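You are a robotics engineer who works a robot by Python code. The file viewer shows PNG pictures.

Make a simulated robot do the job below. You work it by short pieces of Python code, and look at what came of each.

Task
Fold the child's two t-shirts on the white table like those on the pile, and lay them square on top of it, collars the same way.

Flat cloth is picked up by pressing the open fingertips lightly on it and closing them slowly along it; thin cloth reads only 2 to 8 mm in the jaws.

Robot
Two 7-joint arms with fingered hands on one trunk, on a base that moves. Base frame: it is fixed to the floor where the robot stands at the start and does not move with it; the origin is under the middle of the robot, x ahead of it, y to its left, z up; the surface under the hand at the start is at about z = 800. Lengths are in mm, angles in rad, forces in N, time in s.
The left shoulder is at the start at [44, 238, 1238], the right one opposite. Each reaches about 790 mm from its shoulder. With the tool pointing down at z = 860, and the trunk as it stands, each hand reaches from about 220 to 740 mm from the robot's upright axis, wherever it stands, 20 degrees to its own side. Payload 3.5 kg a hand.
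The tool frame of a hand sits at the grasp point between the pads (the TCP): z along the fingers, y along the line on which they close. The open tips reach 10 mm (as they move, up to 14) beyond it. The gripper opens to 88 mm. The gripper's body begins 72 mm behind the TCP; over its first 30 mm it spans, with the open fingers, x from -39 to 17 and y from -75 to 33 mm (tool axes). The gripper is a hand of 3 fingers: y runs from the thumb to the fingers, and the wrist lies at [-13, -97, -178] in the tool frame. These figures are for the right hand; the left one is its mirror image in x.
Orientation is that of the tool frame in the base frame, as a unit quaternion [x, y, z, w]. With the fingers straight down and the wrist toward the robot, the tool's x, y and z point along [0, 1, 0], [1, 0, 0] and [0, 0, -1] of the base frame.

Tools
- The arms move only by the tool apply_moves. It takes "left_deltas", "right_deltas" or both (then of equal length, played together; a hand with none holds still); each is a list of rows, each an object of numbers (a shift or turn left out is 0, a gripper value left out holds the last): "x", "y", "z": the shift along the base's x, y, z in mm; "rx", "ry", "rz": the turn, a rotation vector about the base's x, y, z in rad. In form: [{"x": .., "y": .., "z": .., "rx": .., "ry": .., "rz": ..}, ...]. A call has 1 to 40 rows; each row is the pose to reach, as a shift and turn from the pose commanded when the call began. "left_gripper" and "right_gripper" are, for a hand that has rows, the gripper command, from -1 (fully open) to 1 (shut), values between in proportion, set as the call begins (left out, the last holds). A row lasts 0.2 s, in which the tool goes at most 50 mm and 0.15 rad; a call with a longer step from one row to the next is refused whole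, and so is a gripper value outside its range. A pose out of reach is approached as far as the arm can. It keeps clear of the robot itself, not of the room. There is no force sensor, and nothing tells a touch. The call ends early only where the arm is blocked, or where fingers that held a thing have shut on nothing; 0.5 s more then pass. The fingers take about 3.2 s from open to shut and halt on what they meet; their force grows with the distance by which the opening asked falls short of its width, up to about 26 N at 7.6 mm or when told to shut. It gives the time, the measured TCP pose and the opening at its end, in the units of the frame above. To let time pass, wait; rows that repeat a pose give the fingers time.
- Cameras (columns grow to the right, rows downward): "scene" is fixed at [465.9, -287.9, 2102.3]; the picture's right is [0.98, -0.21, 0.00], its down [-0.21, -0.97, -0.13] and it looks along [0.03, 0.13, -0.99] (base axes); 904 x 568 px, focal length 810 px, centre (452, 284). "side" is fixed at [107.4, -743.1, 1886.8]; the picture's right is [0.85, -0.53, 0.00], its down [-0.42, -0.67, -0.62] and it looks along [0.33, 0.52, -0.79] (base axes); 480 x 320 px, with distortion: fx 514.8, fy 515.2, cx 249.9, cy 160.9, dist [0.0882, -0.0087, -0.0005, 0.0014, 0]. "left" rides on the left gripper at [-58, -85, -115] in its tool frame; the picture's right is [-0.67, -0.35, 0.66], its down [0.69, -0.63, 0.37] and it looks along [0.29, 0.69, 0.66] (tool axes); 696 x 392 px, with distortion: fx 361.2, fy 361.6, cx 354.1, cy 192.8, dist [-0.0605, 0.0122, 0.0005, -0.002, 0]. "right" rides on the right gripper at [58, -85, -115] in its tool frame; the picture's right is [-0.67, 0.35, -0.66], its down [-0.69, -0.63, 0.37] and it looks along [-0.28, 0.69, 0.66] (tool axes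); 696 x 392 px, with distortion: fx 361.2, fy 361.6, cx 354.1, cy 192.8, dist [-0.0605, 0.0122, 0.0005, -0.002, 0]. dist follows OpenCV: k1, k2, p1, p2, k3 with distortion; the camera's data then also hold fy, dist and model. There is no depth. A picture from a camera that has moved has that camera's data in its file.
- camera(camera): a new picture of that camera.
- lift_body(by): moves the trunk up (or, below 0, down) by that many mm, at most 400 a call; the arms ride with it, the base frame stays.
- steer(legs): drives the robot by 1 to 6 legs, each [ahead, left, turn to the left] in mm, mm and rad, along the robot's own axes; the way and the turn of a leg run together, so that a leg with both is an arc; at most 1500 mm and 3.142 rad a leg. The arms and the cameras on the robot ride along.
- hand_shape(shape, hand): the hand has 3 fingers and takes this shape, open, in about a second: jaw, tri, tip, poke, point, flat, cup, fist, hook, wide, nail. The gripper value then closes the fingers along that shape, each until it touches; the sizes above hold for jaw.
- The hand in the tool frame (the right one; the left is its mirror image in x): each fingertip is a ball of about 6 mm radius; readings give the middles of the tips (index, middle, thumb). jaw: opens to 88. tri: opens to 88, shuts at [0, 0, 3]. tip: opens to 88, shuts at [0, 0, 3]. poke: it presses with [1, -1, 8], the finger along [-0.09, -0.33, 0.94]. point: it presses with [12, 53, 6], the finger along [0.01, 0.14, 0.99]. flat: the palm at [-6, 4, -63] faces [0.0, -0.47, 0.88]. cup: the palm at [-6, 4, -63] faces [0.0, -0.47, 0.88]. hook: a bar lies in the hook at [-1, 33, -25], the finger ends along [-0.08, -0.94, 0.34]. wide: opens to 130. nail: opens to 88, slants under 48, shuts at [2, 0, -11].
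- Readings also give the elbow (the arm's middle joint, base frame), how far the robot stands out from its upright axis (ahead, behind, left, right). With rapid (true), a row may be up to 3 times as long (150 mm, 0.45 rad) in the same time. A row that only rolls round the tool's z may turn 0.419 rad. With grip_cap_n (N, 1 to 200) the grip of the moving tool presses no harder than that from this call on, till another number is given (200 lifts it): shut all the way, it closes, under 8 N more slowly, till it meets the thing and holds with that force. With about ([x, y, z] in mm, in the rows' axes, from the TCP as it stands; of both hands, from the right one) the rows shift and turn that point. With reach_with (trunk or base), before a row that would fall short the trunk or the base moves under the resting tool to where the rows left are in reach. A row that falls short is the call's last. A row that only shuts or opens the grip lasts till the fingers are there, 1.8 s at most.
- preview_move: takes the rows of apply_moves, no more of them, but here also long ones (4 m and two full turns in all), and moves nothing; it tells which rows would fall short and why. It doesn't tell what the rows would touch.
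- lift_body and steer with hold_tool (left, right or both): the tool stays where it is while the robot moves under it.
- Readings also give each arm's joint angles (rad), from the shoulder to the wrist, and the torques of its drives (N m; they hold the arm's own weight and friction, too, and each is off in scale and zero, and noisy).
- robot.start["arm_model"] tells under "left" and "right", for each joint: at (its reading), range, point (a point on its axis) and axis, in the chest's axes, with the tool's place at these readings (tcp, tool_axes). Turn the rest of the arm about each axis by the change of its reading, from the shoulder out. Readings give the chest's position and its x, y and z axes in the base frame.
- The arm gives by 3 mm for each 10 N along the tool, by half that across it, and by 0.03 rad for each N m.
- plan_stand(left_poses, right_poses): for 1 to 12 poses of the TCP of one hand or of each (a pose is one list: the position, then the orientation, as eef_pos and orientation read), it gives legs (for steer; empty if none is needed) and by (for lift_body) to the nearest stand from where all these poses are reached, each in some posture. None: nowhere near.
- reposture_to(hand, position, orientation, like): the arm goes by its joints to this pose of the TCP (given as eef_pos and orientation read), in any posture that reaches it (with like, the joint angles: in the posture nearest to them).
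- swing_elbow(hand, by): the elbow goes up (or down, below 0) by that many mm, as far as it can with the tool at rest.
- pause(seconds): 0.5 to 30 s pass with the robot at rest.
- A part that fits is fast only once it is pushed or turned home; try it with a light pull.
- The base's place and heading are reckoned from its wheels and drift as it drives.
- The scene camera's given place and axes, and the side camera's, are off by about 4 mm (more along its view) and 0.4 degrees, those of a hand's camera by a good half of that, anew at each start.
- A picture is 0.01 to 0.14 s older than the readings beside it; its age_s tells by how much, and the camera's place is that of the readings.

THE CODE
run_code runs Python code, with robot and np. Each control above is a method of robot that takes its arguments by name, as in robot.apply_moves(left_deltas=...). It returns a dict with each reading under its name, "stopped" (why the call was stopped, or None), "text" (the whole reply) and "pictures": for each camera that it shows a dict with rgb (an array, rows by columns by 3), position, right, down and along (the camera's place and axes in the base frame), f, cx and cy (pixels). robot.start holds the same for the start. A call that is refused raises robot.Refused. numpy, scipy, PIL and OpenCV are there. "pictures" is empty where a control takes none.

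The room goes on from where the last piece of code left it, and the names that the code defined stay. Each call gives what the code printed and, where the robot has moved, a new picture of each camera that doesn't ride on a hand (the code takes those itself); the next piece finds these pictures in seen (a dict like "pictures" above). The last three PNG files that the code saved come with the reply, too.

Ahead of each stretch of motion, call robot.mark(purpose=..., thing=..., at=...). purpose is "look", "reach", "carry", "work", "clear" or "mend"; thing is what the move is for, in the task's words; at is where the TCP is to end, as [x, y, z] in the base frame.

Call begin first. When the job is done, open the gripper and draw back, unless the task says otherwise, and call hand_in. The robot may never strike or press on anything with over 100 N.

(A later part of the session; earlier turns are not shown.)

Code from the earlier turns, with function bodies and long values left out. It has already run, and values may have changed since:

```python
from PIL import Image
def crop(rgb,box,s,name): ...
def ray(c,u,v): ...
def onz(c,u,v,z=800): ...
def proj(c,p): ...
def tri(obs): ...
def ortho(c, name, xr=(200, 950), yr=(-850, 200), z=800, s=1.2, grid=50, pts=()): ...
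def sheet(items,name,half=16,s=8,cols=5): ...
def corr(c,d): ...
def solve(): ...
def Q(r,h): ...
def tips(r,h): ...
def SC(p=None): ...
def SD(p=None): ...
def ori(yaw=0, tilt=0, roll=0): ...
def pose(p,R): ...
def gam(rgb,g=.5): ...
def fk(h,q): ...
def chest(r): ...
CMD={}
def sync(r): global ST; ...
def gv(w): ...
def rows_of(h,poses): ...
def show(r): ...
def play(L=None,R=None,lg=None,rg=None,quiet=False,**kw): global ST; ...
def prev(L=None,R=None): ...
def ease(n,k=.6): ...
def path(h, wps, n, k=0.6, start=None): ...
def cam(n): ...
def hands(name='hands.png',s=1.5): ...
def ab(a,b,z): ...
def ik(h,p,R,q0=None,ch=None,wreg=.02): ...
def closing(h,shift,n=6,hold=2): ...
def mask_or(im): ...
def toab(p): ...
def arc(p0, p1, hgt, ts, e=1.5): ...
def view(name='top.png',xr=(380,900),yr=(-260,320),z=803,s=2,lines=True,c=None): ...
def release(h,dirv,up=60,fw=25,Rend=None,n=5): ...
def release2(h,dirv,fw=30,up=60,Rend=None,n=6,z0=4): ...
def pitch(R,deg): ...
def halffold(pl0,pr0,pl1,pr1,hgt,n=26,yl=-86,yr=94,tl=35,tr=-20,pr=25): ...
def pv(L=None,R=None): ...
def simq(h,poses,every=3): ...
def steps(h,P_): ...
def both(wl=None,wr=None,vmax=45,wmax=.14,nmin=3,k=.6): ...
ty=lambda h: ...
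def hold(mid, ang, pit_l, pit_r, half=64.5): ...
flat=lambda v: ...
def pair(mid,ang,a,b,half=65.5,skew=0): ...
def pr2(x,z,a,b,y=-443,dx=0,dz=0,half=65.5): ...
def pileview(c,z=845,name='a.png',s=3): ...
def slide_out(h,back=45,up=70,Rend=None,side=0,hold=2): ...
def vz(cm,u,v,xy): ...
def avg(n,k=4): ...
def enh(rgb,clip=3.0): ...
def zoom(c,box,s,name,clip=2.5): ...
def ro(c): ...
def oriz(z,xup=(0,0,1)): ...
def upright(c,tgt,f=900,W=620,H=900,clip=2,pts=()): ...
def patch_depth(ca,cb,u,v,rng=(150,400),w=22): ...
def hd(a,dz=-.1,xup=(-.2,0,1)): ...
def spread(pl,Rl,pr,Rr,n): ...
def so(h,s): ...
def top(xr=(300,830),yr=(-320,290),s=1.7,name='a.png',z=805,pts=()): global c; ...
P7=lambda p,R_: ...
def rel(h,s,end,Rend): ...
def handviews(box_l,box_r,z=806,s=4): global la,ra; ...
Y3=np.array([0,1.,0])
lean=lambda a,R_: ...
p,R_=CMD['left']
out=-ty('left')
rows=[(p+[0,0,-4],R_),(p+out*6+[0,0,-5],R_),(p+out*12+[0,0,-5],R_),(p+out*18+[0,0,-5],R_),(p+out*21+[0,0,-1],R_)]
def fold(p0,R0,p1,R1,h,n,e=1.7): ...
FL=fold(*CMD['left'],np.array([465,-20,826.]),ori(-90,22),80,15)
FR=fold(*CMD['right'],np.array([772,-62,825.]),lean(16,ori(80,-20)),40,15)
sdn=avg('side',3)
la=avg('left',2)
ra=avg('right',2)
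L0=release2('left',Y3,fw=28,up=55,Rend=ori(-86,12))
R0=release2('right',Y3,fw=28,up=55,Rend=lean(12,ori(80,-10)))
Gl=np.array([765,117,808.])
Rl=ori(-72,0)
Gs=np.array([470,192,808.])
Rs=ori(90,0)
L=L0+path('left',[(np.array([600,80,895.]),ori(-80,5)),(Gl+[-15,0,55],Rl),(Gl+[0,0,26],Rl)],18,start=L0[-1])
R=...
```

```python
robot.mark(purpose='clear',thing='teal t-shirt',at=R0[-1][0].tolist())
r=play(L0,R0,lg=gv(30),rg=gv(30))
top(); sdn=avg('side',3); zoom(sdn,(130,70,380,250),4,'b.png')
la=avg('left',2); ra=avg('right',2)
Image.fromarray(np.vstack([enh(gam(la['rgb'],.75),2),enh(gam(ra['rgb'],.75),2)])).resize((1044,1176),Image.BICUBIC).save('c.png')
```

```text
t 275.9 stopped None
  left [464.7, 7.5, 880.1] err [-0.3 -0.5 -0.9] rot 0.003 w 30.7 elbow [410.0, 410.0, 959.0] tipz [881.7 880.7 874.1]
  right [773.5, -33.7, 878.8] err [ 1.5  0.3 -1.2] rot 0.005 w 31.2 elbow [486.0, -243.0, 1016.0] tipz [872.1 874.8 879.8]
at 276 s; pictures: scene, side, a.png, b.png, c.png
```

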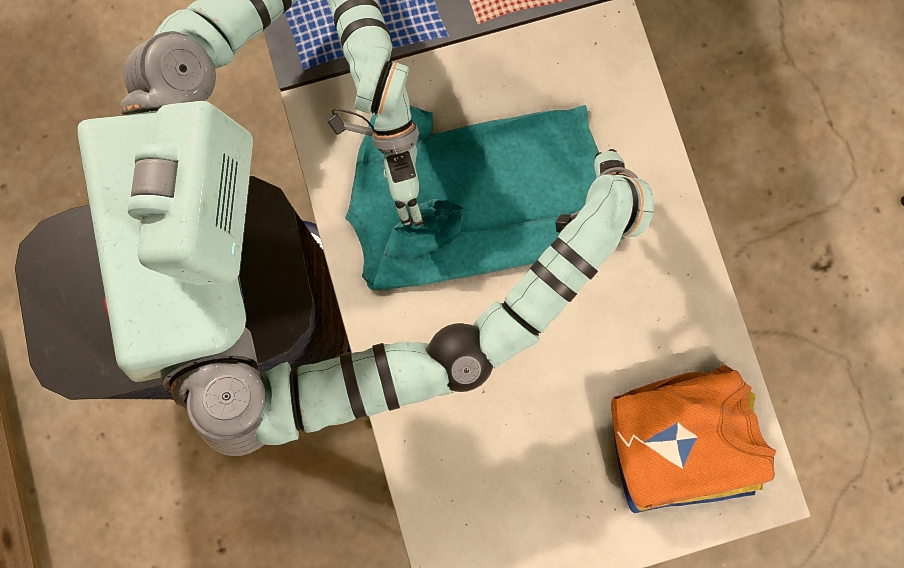

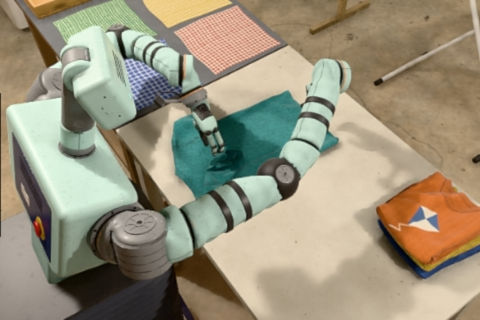

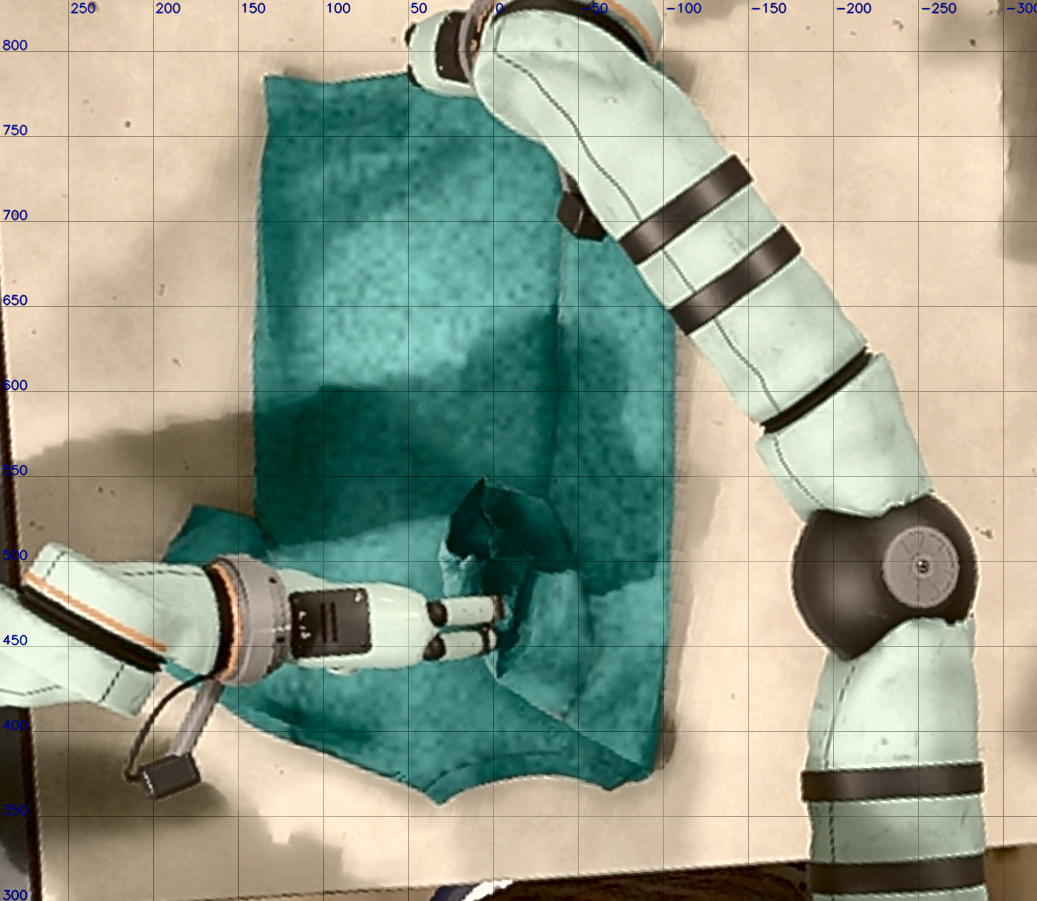

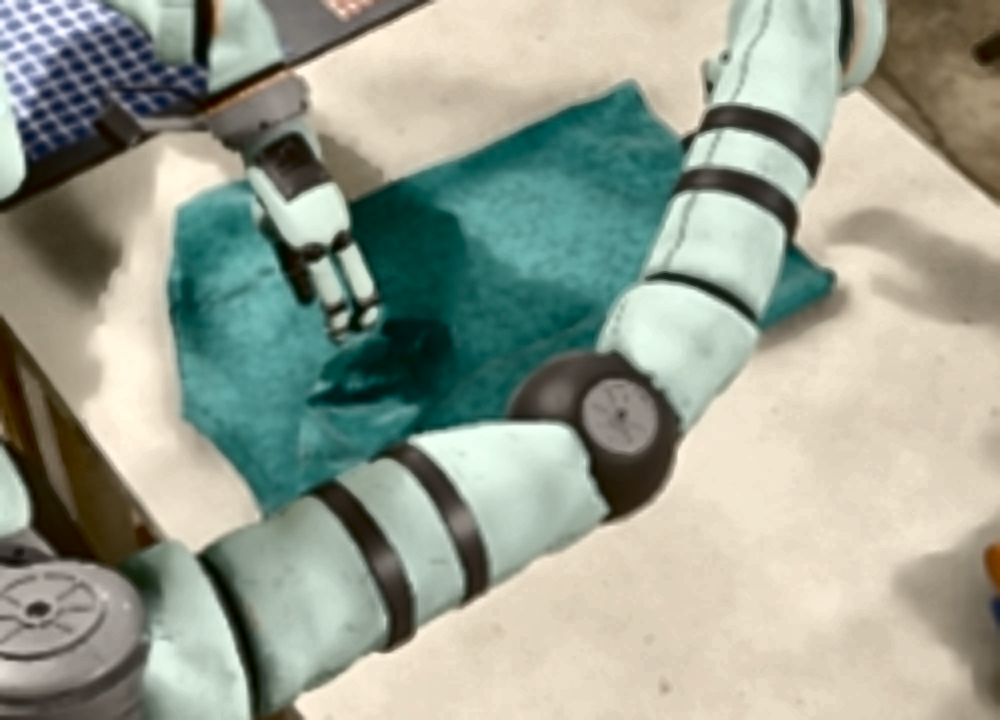

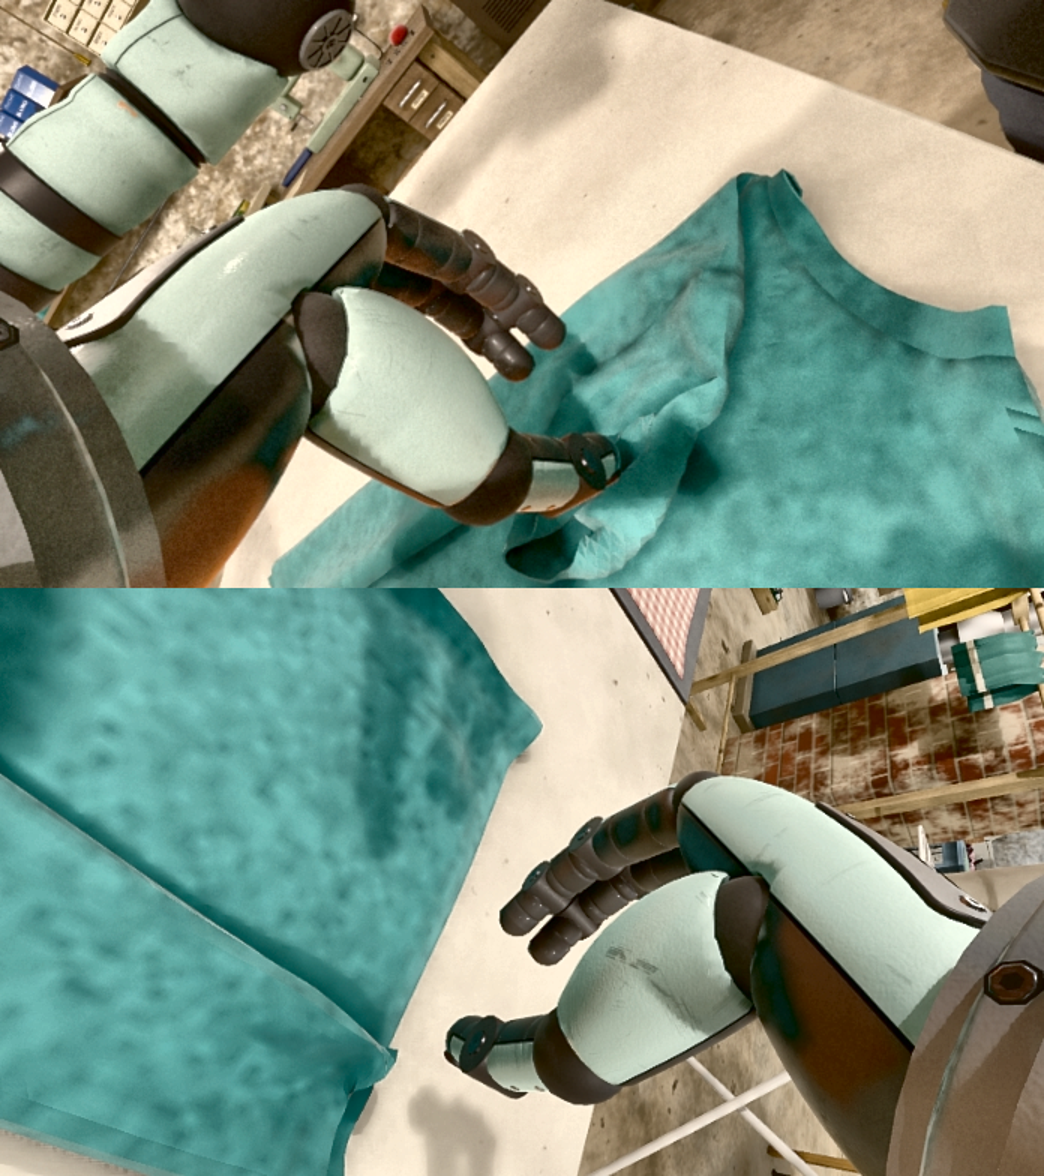

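```python
robot.mark(purpose='reach',thing='teal t-shirt',at=Gs.tolist())
Gl=np.array([763,117,808.]); Rl=ori(-72,0); Gs=np.array([468,187,808.]); Rs=ori(90,0)
L,R=both([(np.array([570,115,895.]),ori(-80,5)),(Gl+[-15,5,55],Rl),(Gl+[0,0,26],Rl)],[(np.array([630,-85,900.]),ori(84,0)),(np.array([490,-10,890.]),Rs),(Gs+[0,-50,50],Rs),(Gs+[0,0,30],Rs)],vmax=40)
print(pv(L,R),min(np.linalg.norm(a[0]-b[0]) for a,b in zip(L,R)),len(L))
r=play(L,R,lg=gv(36),rg=gv(36))
top(name='b.png')
handviews(((660,840),(40,200)),((390,570),(90,250)),z=807)
```

```text
every row is in reach 179.37239927465626 20
t 280.9 stopped None
  left [763.8, 117.1, 832.1] err [ 0.8  0.1 -1.9] rot 0.004 w 35.4 elbow [470.0, 305.0, 984.0] tipz [829.3 829.3 830.6]
  right [469.0, 187.0, 837.6] err [ 1.   0.  -0.4] rot 0.004 w 35.9 elbow [472.0, -192.0, 960.0] tipz [834.3 834.  835.2]
at 281 s; pictures: scene, side, b.png, a.png
```

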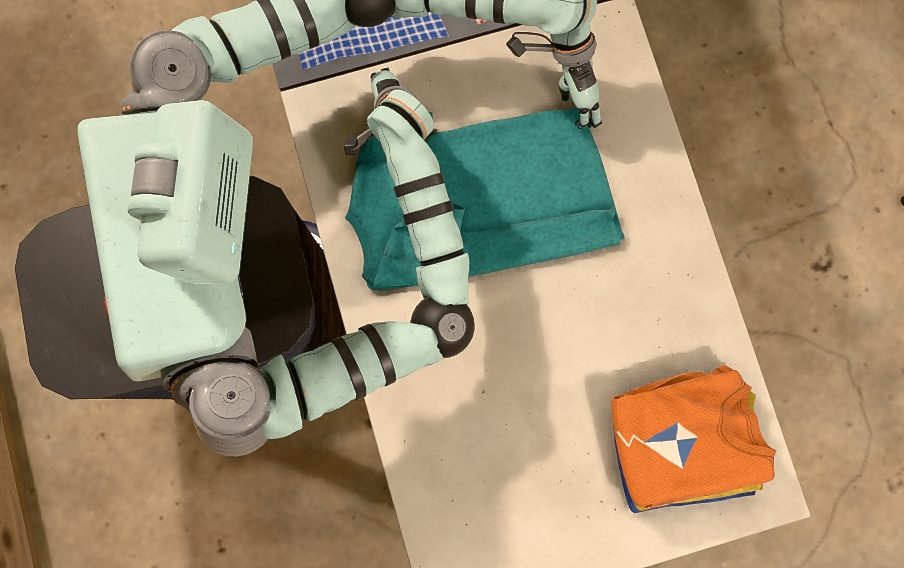

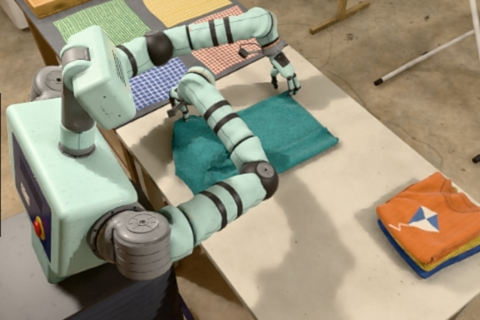

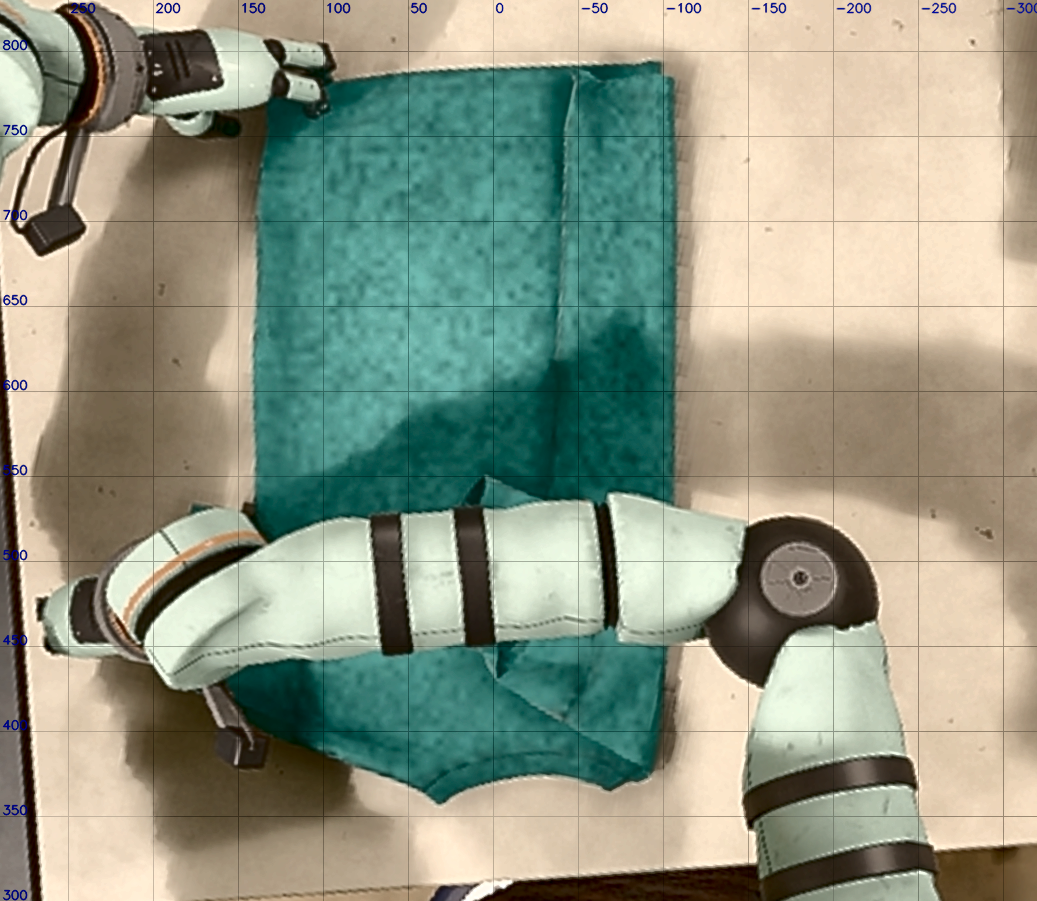

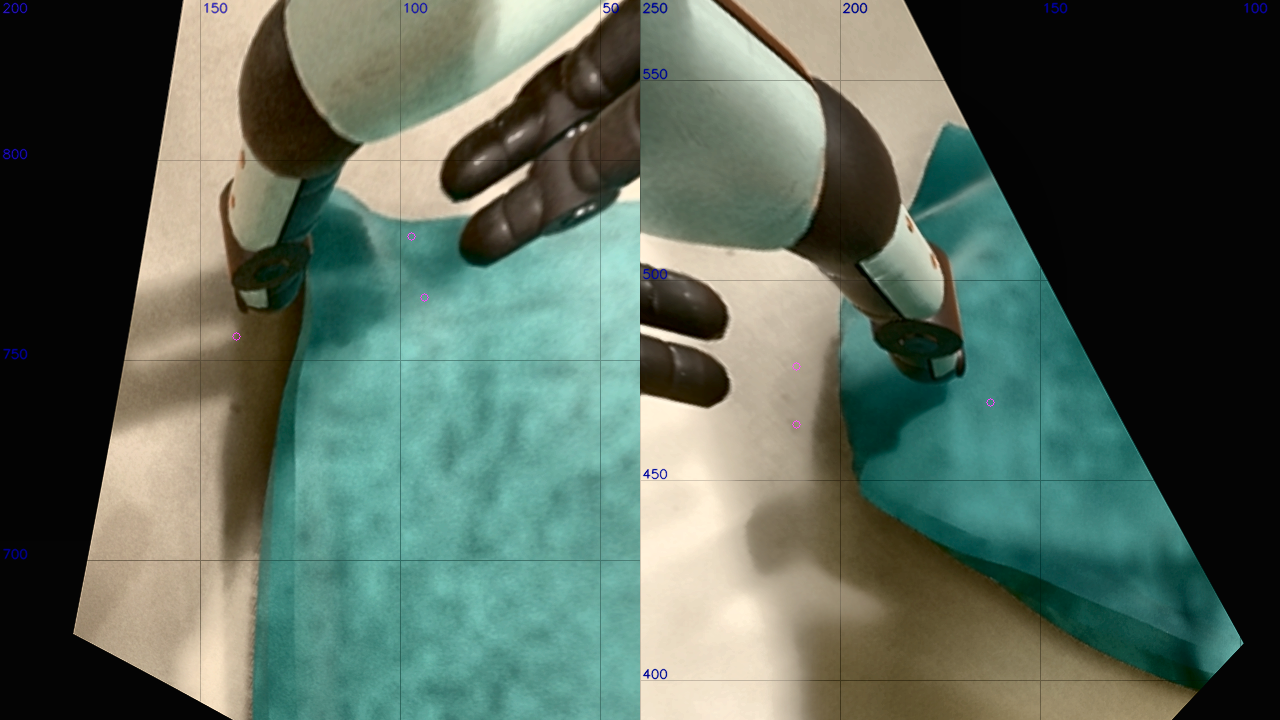

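```python
Gl=np.array([763,113,808.]); Gs=np.array([468,187,808.])
L,R=both([(Gl,Rl)],[(Gs,Rs)],vmax=12); r=play(L,R,quiet=True)
r=play(closing('left',ty('left')*19,n=5,hold=3),closing('right',-ty('right')*14,n=5,hold=3),lg=1,rg=1)
FL=fold(*CMD['left'],np.array([770,15,825.]),lean(16,ori(-80,-20)),36,15)
FR=fold(*CMD['right'],np.array([468,-36,836.]),ori(90,18),82,15)
print(CMD['left'][0],CMD['right'][0],pv(FL,FR)); simq('left',FL,5); simq('right',FR,3)
```

```text
t 284.3 stopped None
  left [769.3, 93.8, 810.5] err [ 0.4 -1.1  2.5] rot 0.006 w 0.0 elbow [475.0, 279.0, 977.0] tipz [806.4 807.6 807.6]
  right [468.1, 173.1, 811.4] err [0.1 0.1 3.4] rot 0.003 w 0.0 elbow [469.0, -206.0, 942.0] tipz [808.  807.5 808.1]
[768.87132289  94.92992619 808.        ] [468. 173. 808.] every row is in reach
left 4 [ 1.62  0.56 -0.86  0.79  1.98 -1.49 -0.41] 0.0 [480. 269. 995.]
left 9 [ 1.72  0.45 -0.95  0.77  1.85 -1.48 -0.34] 0.0 [ 485.  228. 1012.]
left 14 [ 1.72  0.39 -1.02  0.76  1.74 -1.43 -0.34] 0.0 [ 484.  208. 1006.]
right 2 [ 1.56  0.33 -1.04  1.75  1.63 -1.35  0.46] 0.0 [ 474. -225.  951.]
right 5 [ 1.54  0.51 -0.94  1.94  1.73 -1.35  0.47] 0.0 [ 476. -281.  964.]
right 8 [ 1.37  0.77 -0.79  2.14  1.84 -1.31  0.35] 0.0 [ 447. -368.  950.]
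right 11 [ 1.12  0.9  -0.68  2.22  1.87 -1.23  0.12] 0.0 [ 399. -421.  914.]
right 14 [ 0.97  0.91 -0.64  2.22  1.84 -1.17 -0.03] 0.0 [ 372. -434.  888.]
at 284 s; pictures: scene, side
```

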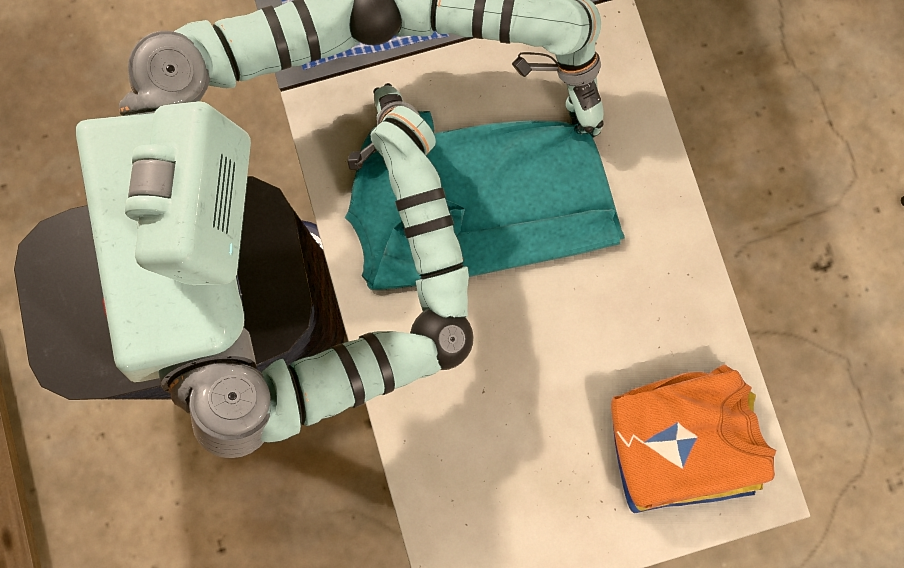

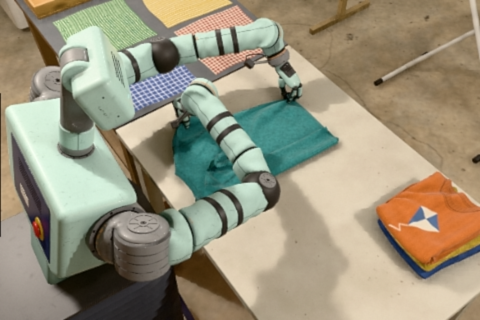

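```python
robot.mark(purpose='work',thing='teal t-shirt',at=[468,-36,836])
keep=dict(CMD)
r=robot.swing_elbow(hand='right',by=70); ST=r; show(r)
# rows are relative to the commanded pose; take it from the preview to be safe
print(r['text'][:600])
simq('right',FR,5)
```

```text
t 285.3 stopped None
  left [769.3, 94.0, 810.6] err [ 0.4 -0.9  2.6] rot 0.004 w 0.0 elbow [475.0, 280.0, 976.0] tipz [807.6 807.7 807.4]
  right [468.1, 172.7, 810.9] err [ 0.1 -0.3  2.9] rot 0.004 w 0.0 elbow [483.0, -211.0, 1000.0] tipz [808.  806.5 807.9]
clock: 285.3
left_eef_pos: [769.3, 94.0, 810.6]
left_orientation: [0.987, 0.158, 0.001, 0.001]
left_width: 0.0
left_shape: jaw
left_fingertips: [[-4.9, 2.0, 3.0], [9.6, 0.4, 2.9], [0.7, -9.8, 3.2]]
left_joint angles: [1.552, 0.578, -0.798, 0.756, 2.047, -1.47, -0.482]
left_joint torques: [12.65, 5.1, 0.56, 1.29, -0.29, -0.17, 0.16]
left_elbow: [475.0, 280.0, 976.0]
right_eef_pos: [468.1, 172.7, 810.9]
right_orientation: [0.0, 1.0, -0.002, 0.0]
right_width: 0.0
right_shape: jaw
right_fingertips: [[6.3, 0.3, 2.9], [-8.5, 2.3, 4.4], [-2.2, -9.9, 3.0]]
right_joint angles: [1.747, 0.342, -1.307, 1.
right 4 [ 1.75  0.55 -1.2   1.87  1.73 -1.07  0.44] 0.0 [ 486. -269. 1023.]
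right 9 [ 1.51  0.99 -1.02  2.2   1.86 -0.96  0.18] 0.0 [ 436. -409. 1007.]
right 14 [ 1.22  1.1  -0.97  2.23  1.86 -0.82 -0.14] 0.0 [ 390. -455.  963.]
at 285 s; pictures: scene, side
```

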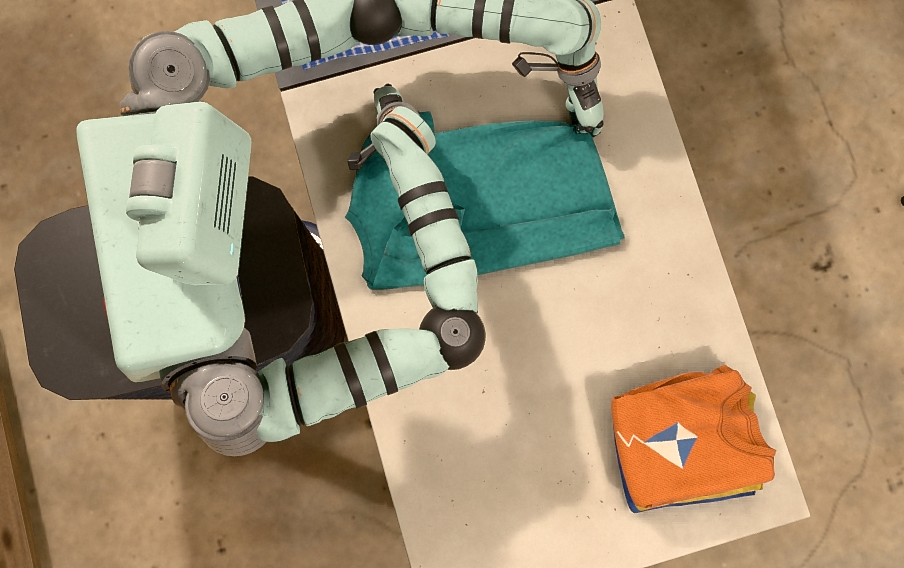

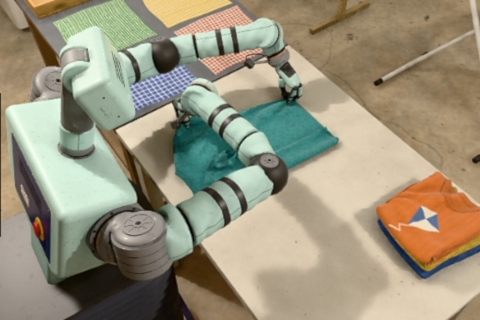

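```python
r=play(FL,FR)
top(); sdn=avg('side',3); zoom(sdn,(130,70,380,250),4,'b.png')
la=avg('left',2); ra=avg('right',2)
Image.fromarray(np.vstack([enh(gam(la['rgb'],.75),2),enh(gam(ra['rgb'],.75),2)])).resize((1044,1176),Image.BICUBIC).save('c.png')
```

```text
t 289.4 stopped None
  left [770.5, 14.8, 824.3] err [ 0.5 -0.2 -0.7] rot 0.004 w 0.0 elbow [484.0, 214.0, 1004.0] tipz [819.7 824.1 824.3]
  right [469.0, -36.0, 835.2] err [ 1.   0.  -0.8] rot 0.006 w 0.0 elbow [391.0, -455.0, 965.0] tipz [833.2 832.8 830.1]
at 290 s; pictures: scene, side, a.png, b.png, c.png
```

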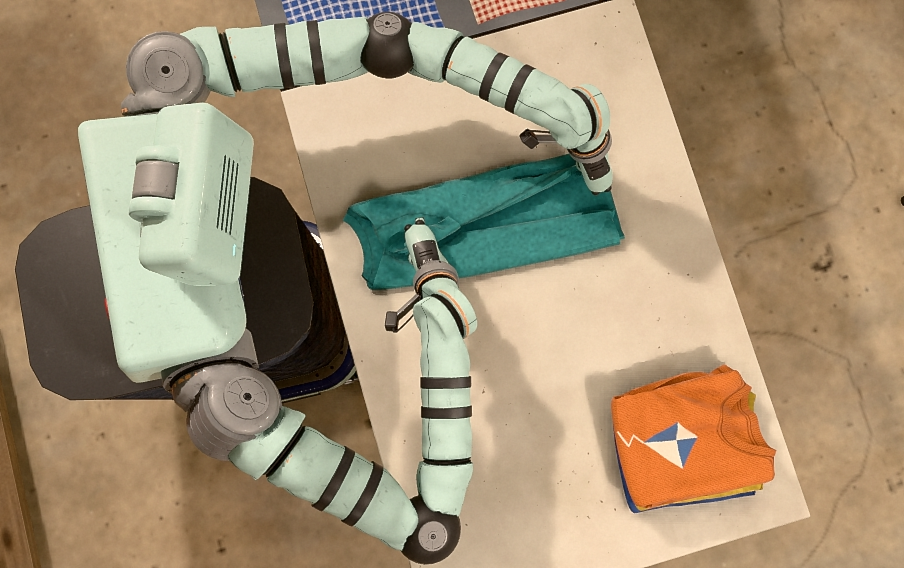

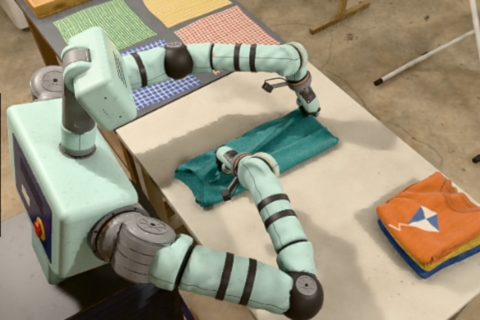

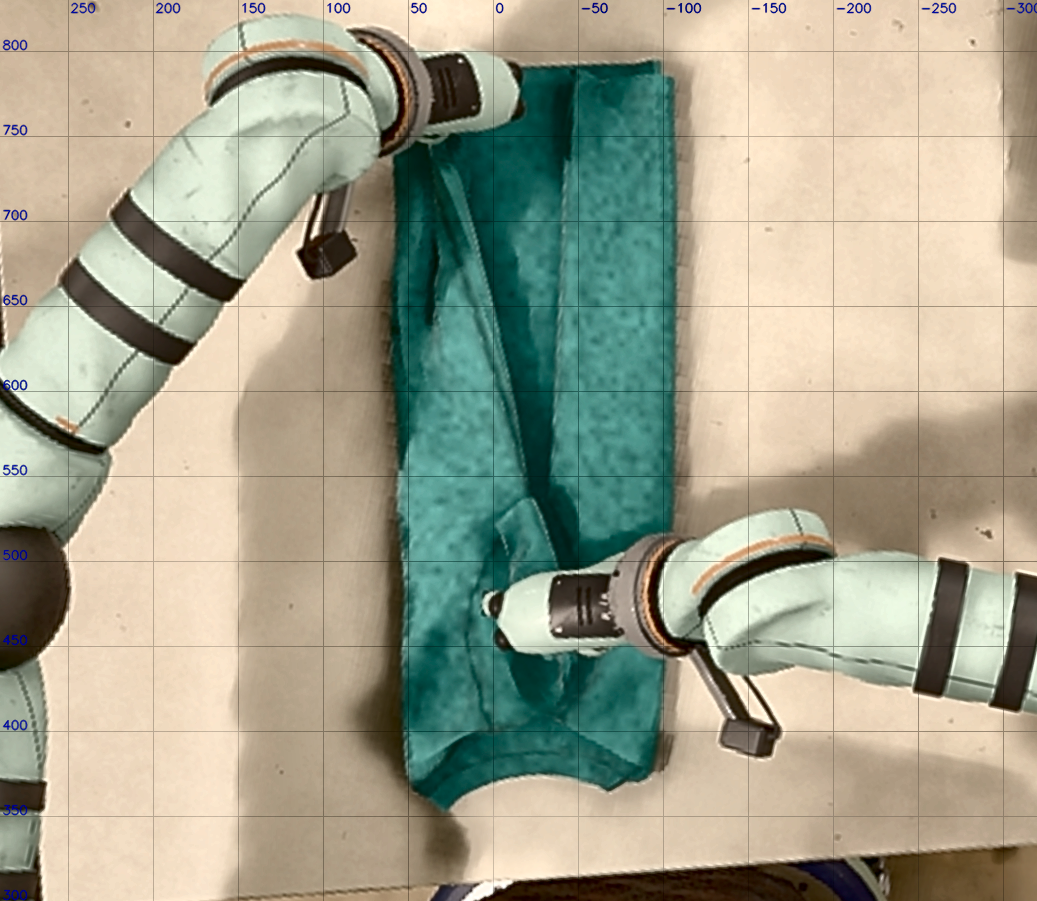

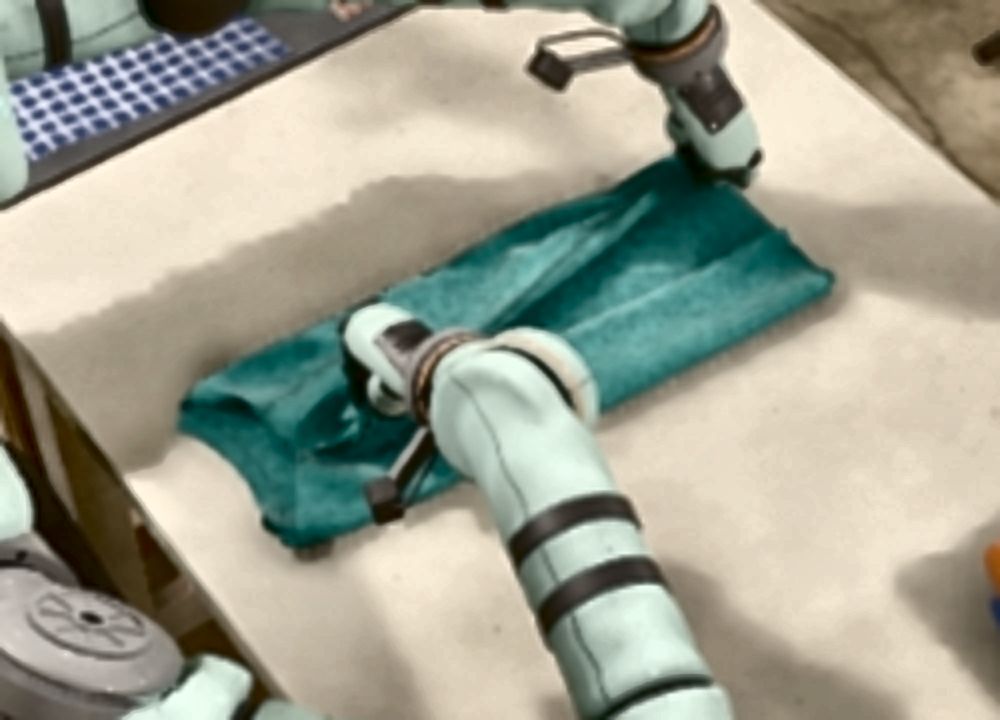

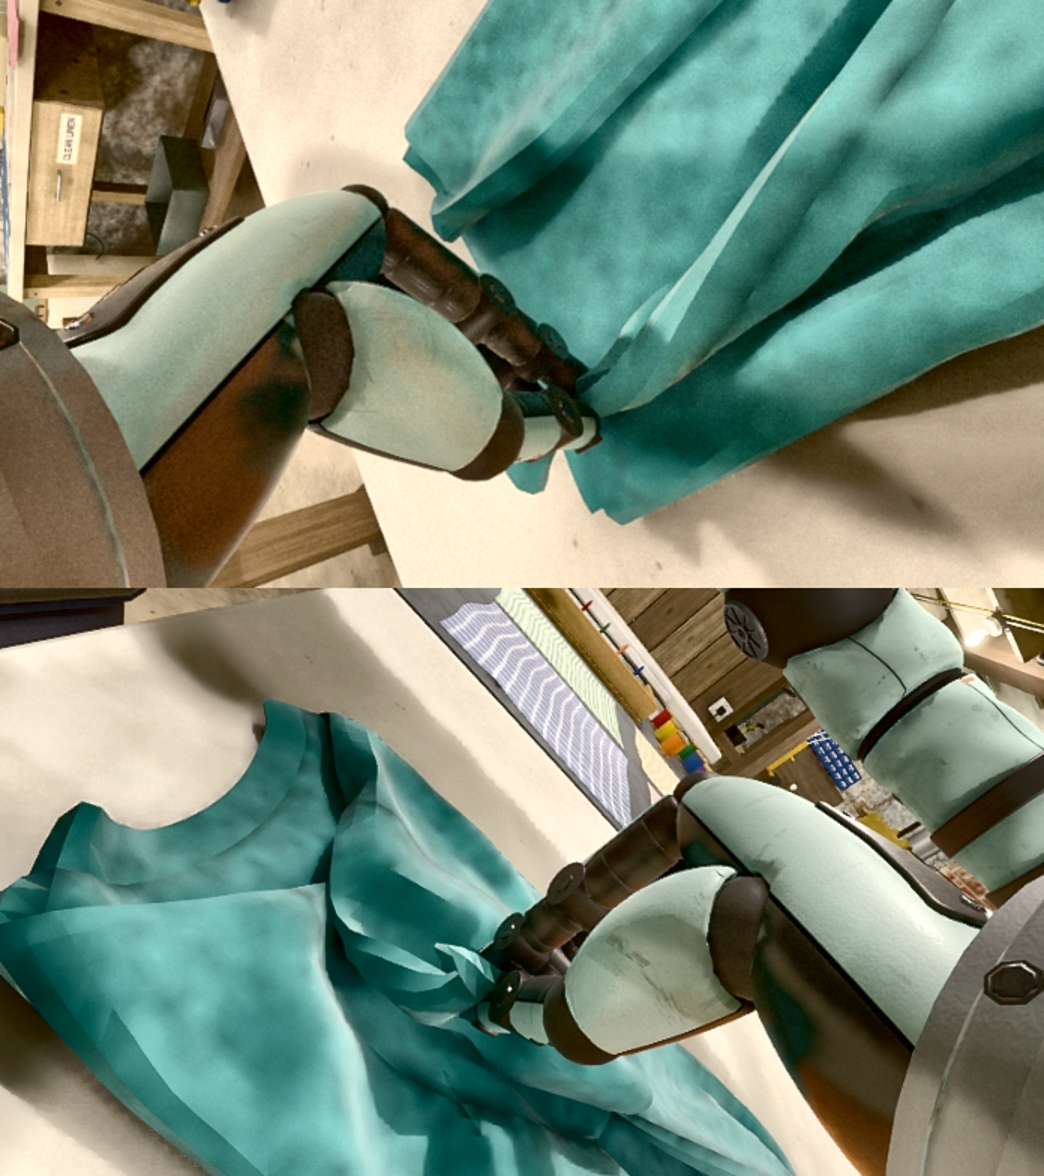

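```python
show(ST); print(CMD['left'][0],CMD['right'][0])
L0=release2('left',-Y3,fw=34,up=55,Rend=lean(12,ori(-76,-10))); R0=release2('right',-Y3,fw=28,up=55,Rend=ori(84,10))
print(pv(L0,R0)); simq('left',L0,3); simq('right',R0,3)
```

```text
t 289.4 stopped None
  left [770.5, 14.8, 824.3] err [ 0.5 -0.2 -0.7] rot 0.004 w 0.0 elbow [484.0, 214.0, 1004.0] tipz [819.7 824.1 824.3]
  right [469.0, -36.0, 835.2] err [ 1.   0.  -0.8] rot 0.006 w 0.0 elbow [391.0, -455.0, 965.0] tipz [833.2 832.8 830.1]
[770.  15. 825.] [468. -36. 836.]
every row is in reach
left 2 [ 1.72  0.4  -1.    0.79  1.73 -1.46 -0.31] 0.0 [ 487.  211. 1004.]
left 5 [ 1.77  0.32 -0.98  0.69  1.74 -1.44 -0.33] 0.0 [ 485.  185. 1013.]
left 8 [ 1.78  0.38 -0.91  0.72  1.83 -1.45 -0.31] 0.0 [ 488.  200. 1024.]
right 2 [ 1.23  1.11 -0.96  2.24  1.86 -0.82 -0.12] 0.0 [ 392. -456.  966.]
right 5 [ 1.24  1.2  -0.93  2.28  1.92 -0.85 -0.1 ] 0.0 [ 379. -473.  985.]
right 8 [ 1.43  1.24 -0.95  2.32  1.93 -0.97  0.17] 0.0 [ 391. -467. 1026.]
at 290 s; pictures: scene, side
```

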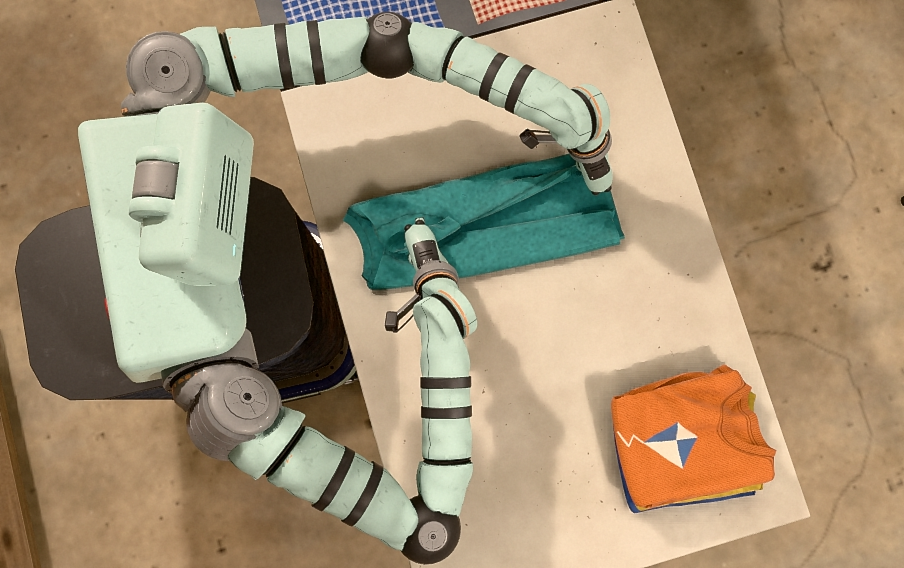

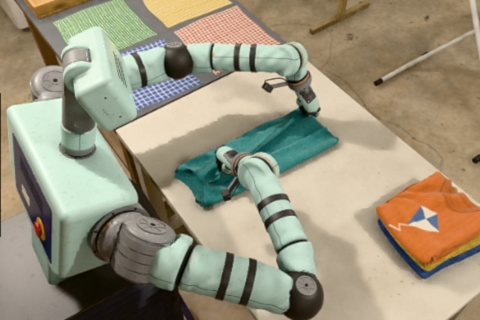

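```python
robot.mark(purpose='clear',thing='teal t-shirt',at=[640,-150,905])
L=L0+path('left',[(np.array([765,20,905.]),ori(-55,5)),(np.array([755,60,905.]),ori(-35,5))],10,start=L0[-1])
R=R0+path('right',[(np.array([530,-120,910.]),ori(65,8)),(np.array([660,-135,905.]),ori(35,5))],10,start=R0[-1])
print(pv(L,R),steps('left',L),steps('right',R))
r=play(L,R,lg=gv(32),rg=gv(32))
top(xr=(320,850),yr=(-230,190),s=2); sdn=avg('side',3); zoom(sdn,(160,70,380,230),4,'b.png')
la=avg('left',2); ra=avg('right',2)
Image.fromarray(np.vstack([enh(gam(la['rgb'],.75),2),enh(gam(ra['rgb'],.75),2)])).resize((1044,1176),Image.BICUBIC).save('c.png')
```

```text
every row is in reach (np.float64(15.319158438854146), 0.10560245008722113) (np.float64(26.79813776565412), 0.11407043250972775)
t 294.3 stopped None
  left [754.8, 60.4, 904.0] err [-0.2  0.4 -1. ] rot 0.003 w 33.8 elbow [465.0, 334.0, 1020.0] tipz [903.1 903.  899.3]
  right [661.3, -133.8, 904.0] err [ 1.3  1.2 -1. ] rot 0.005 w 33.0 elbow [409.0, -445.0, 1056.0] tipz [902.4 902.9 899.8]
at 294 s; pictures: scene, side, a.png, b.png, c.png
```

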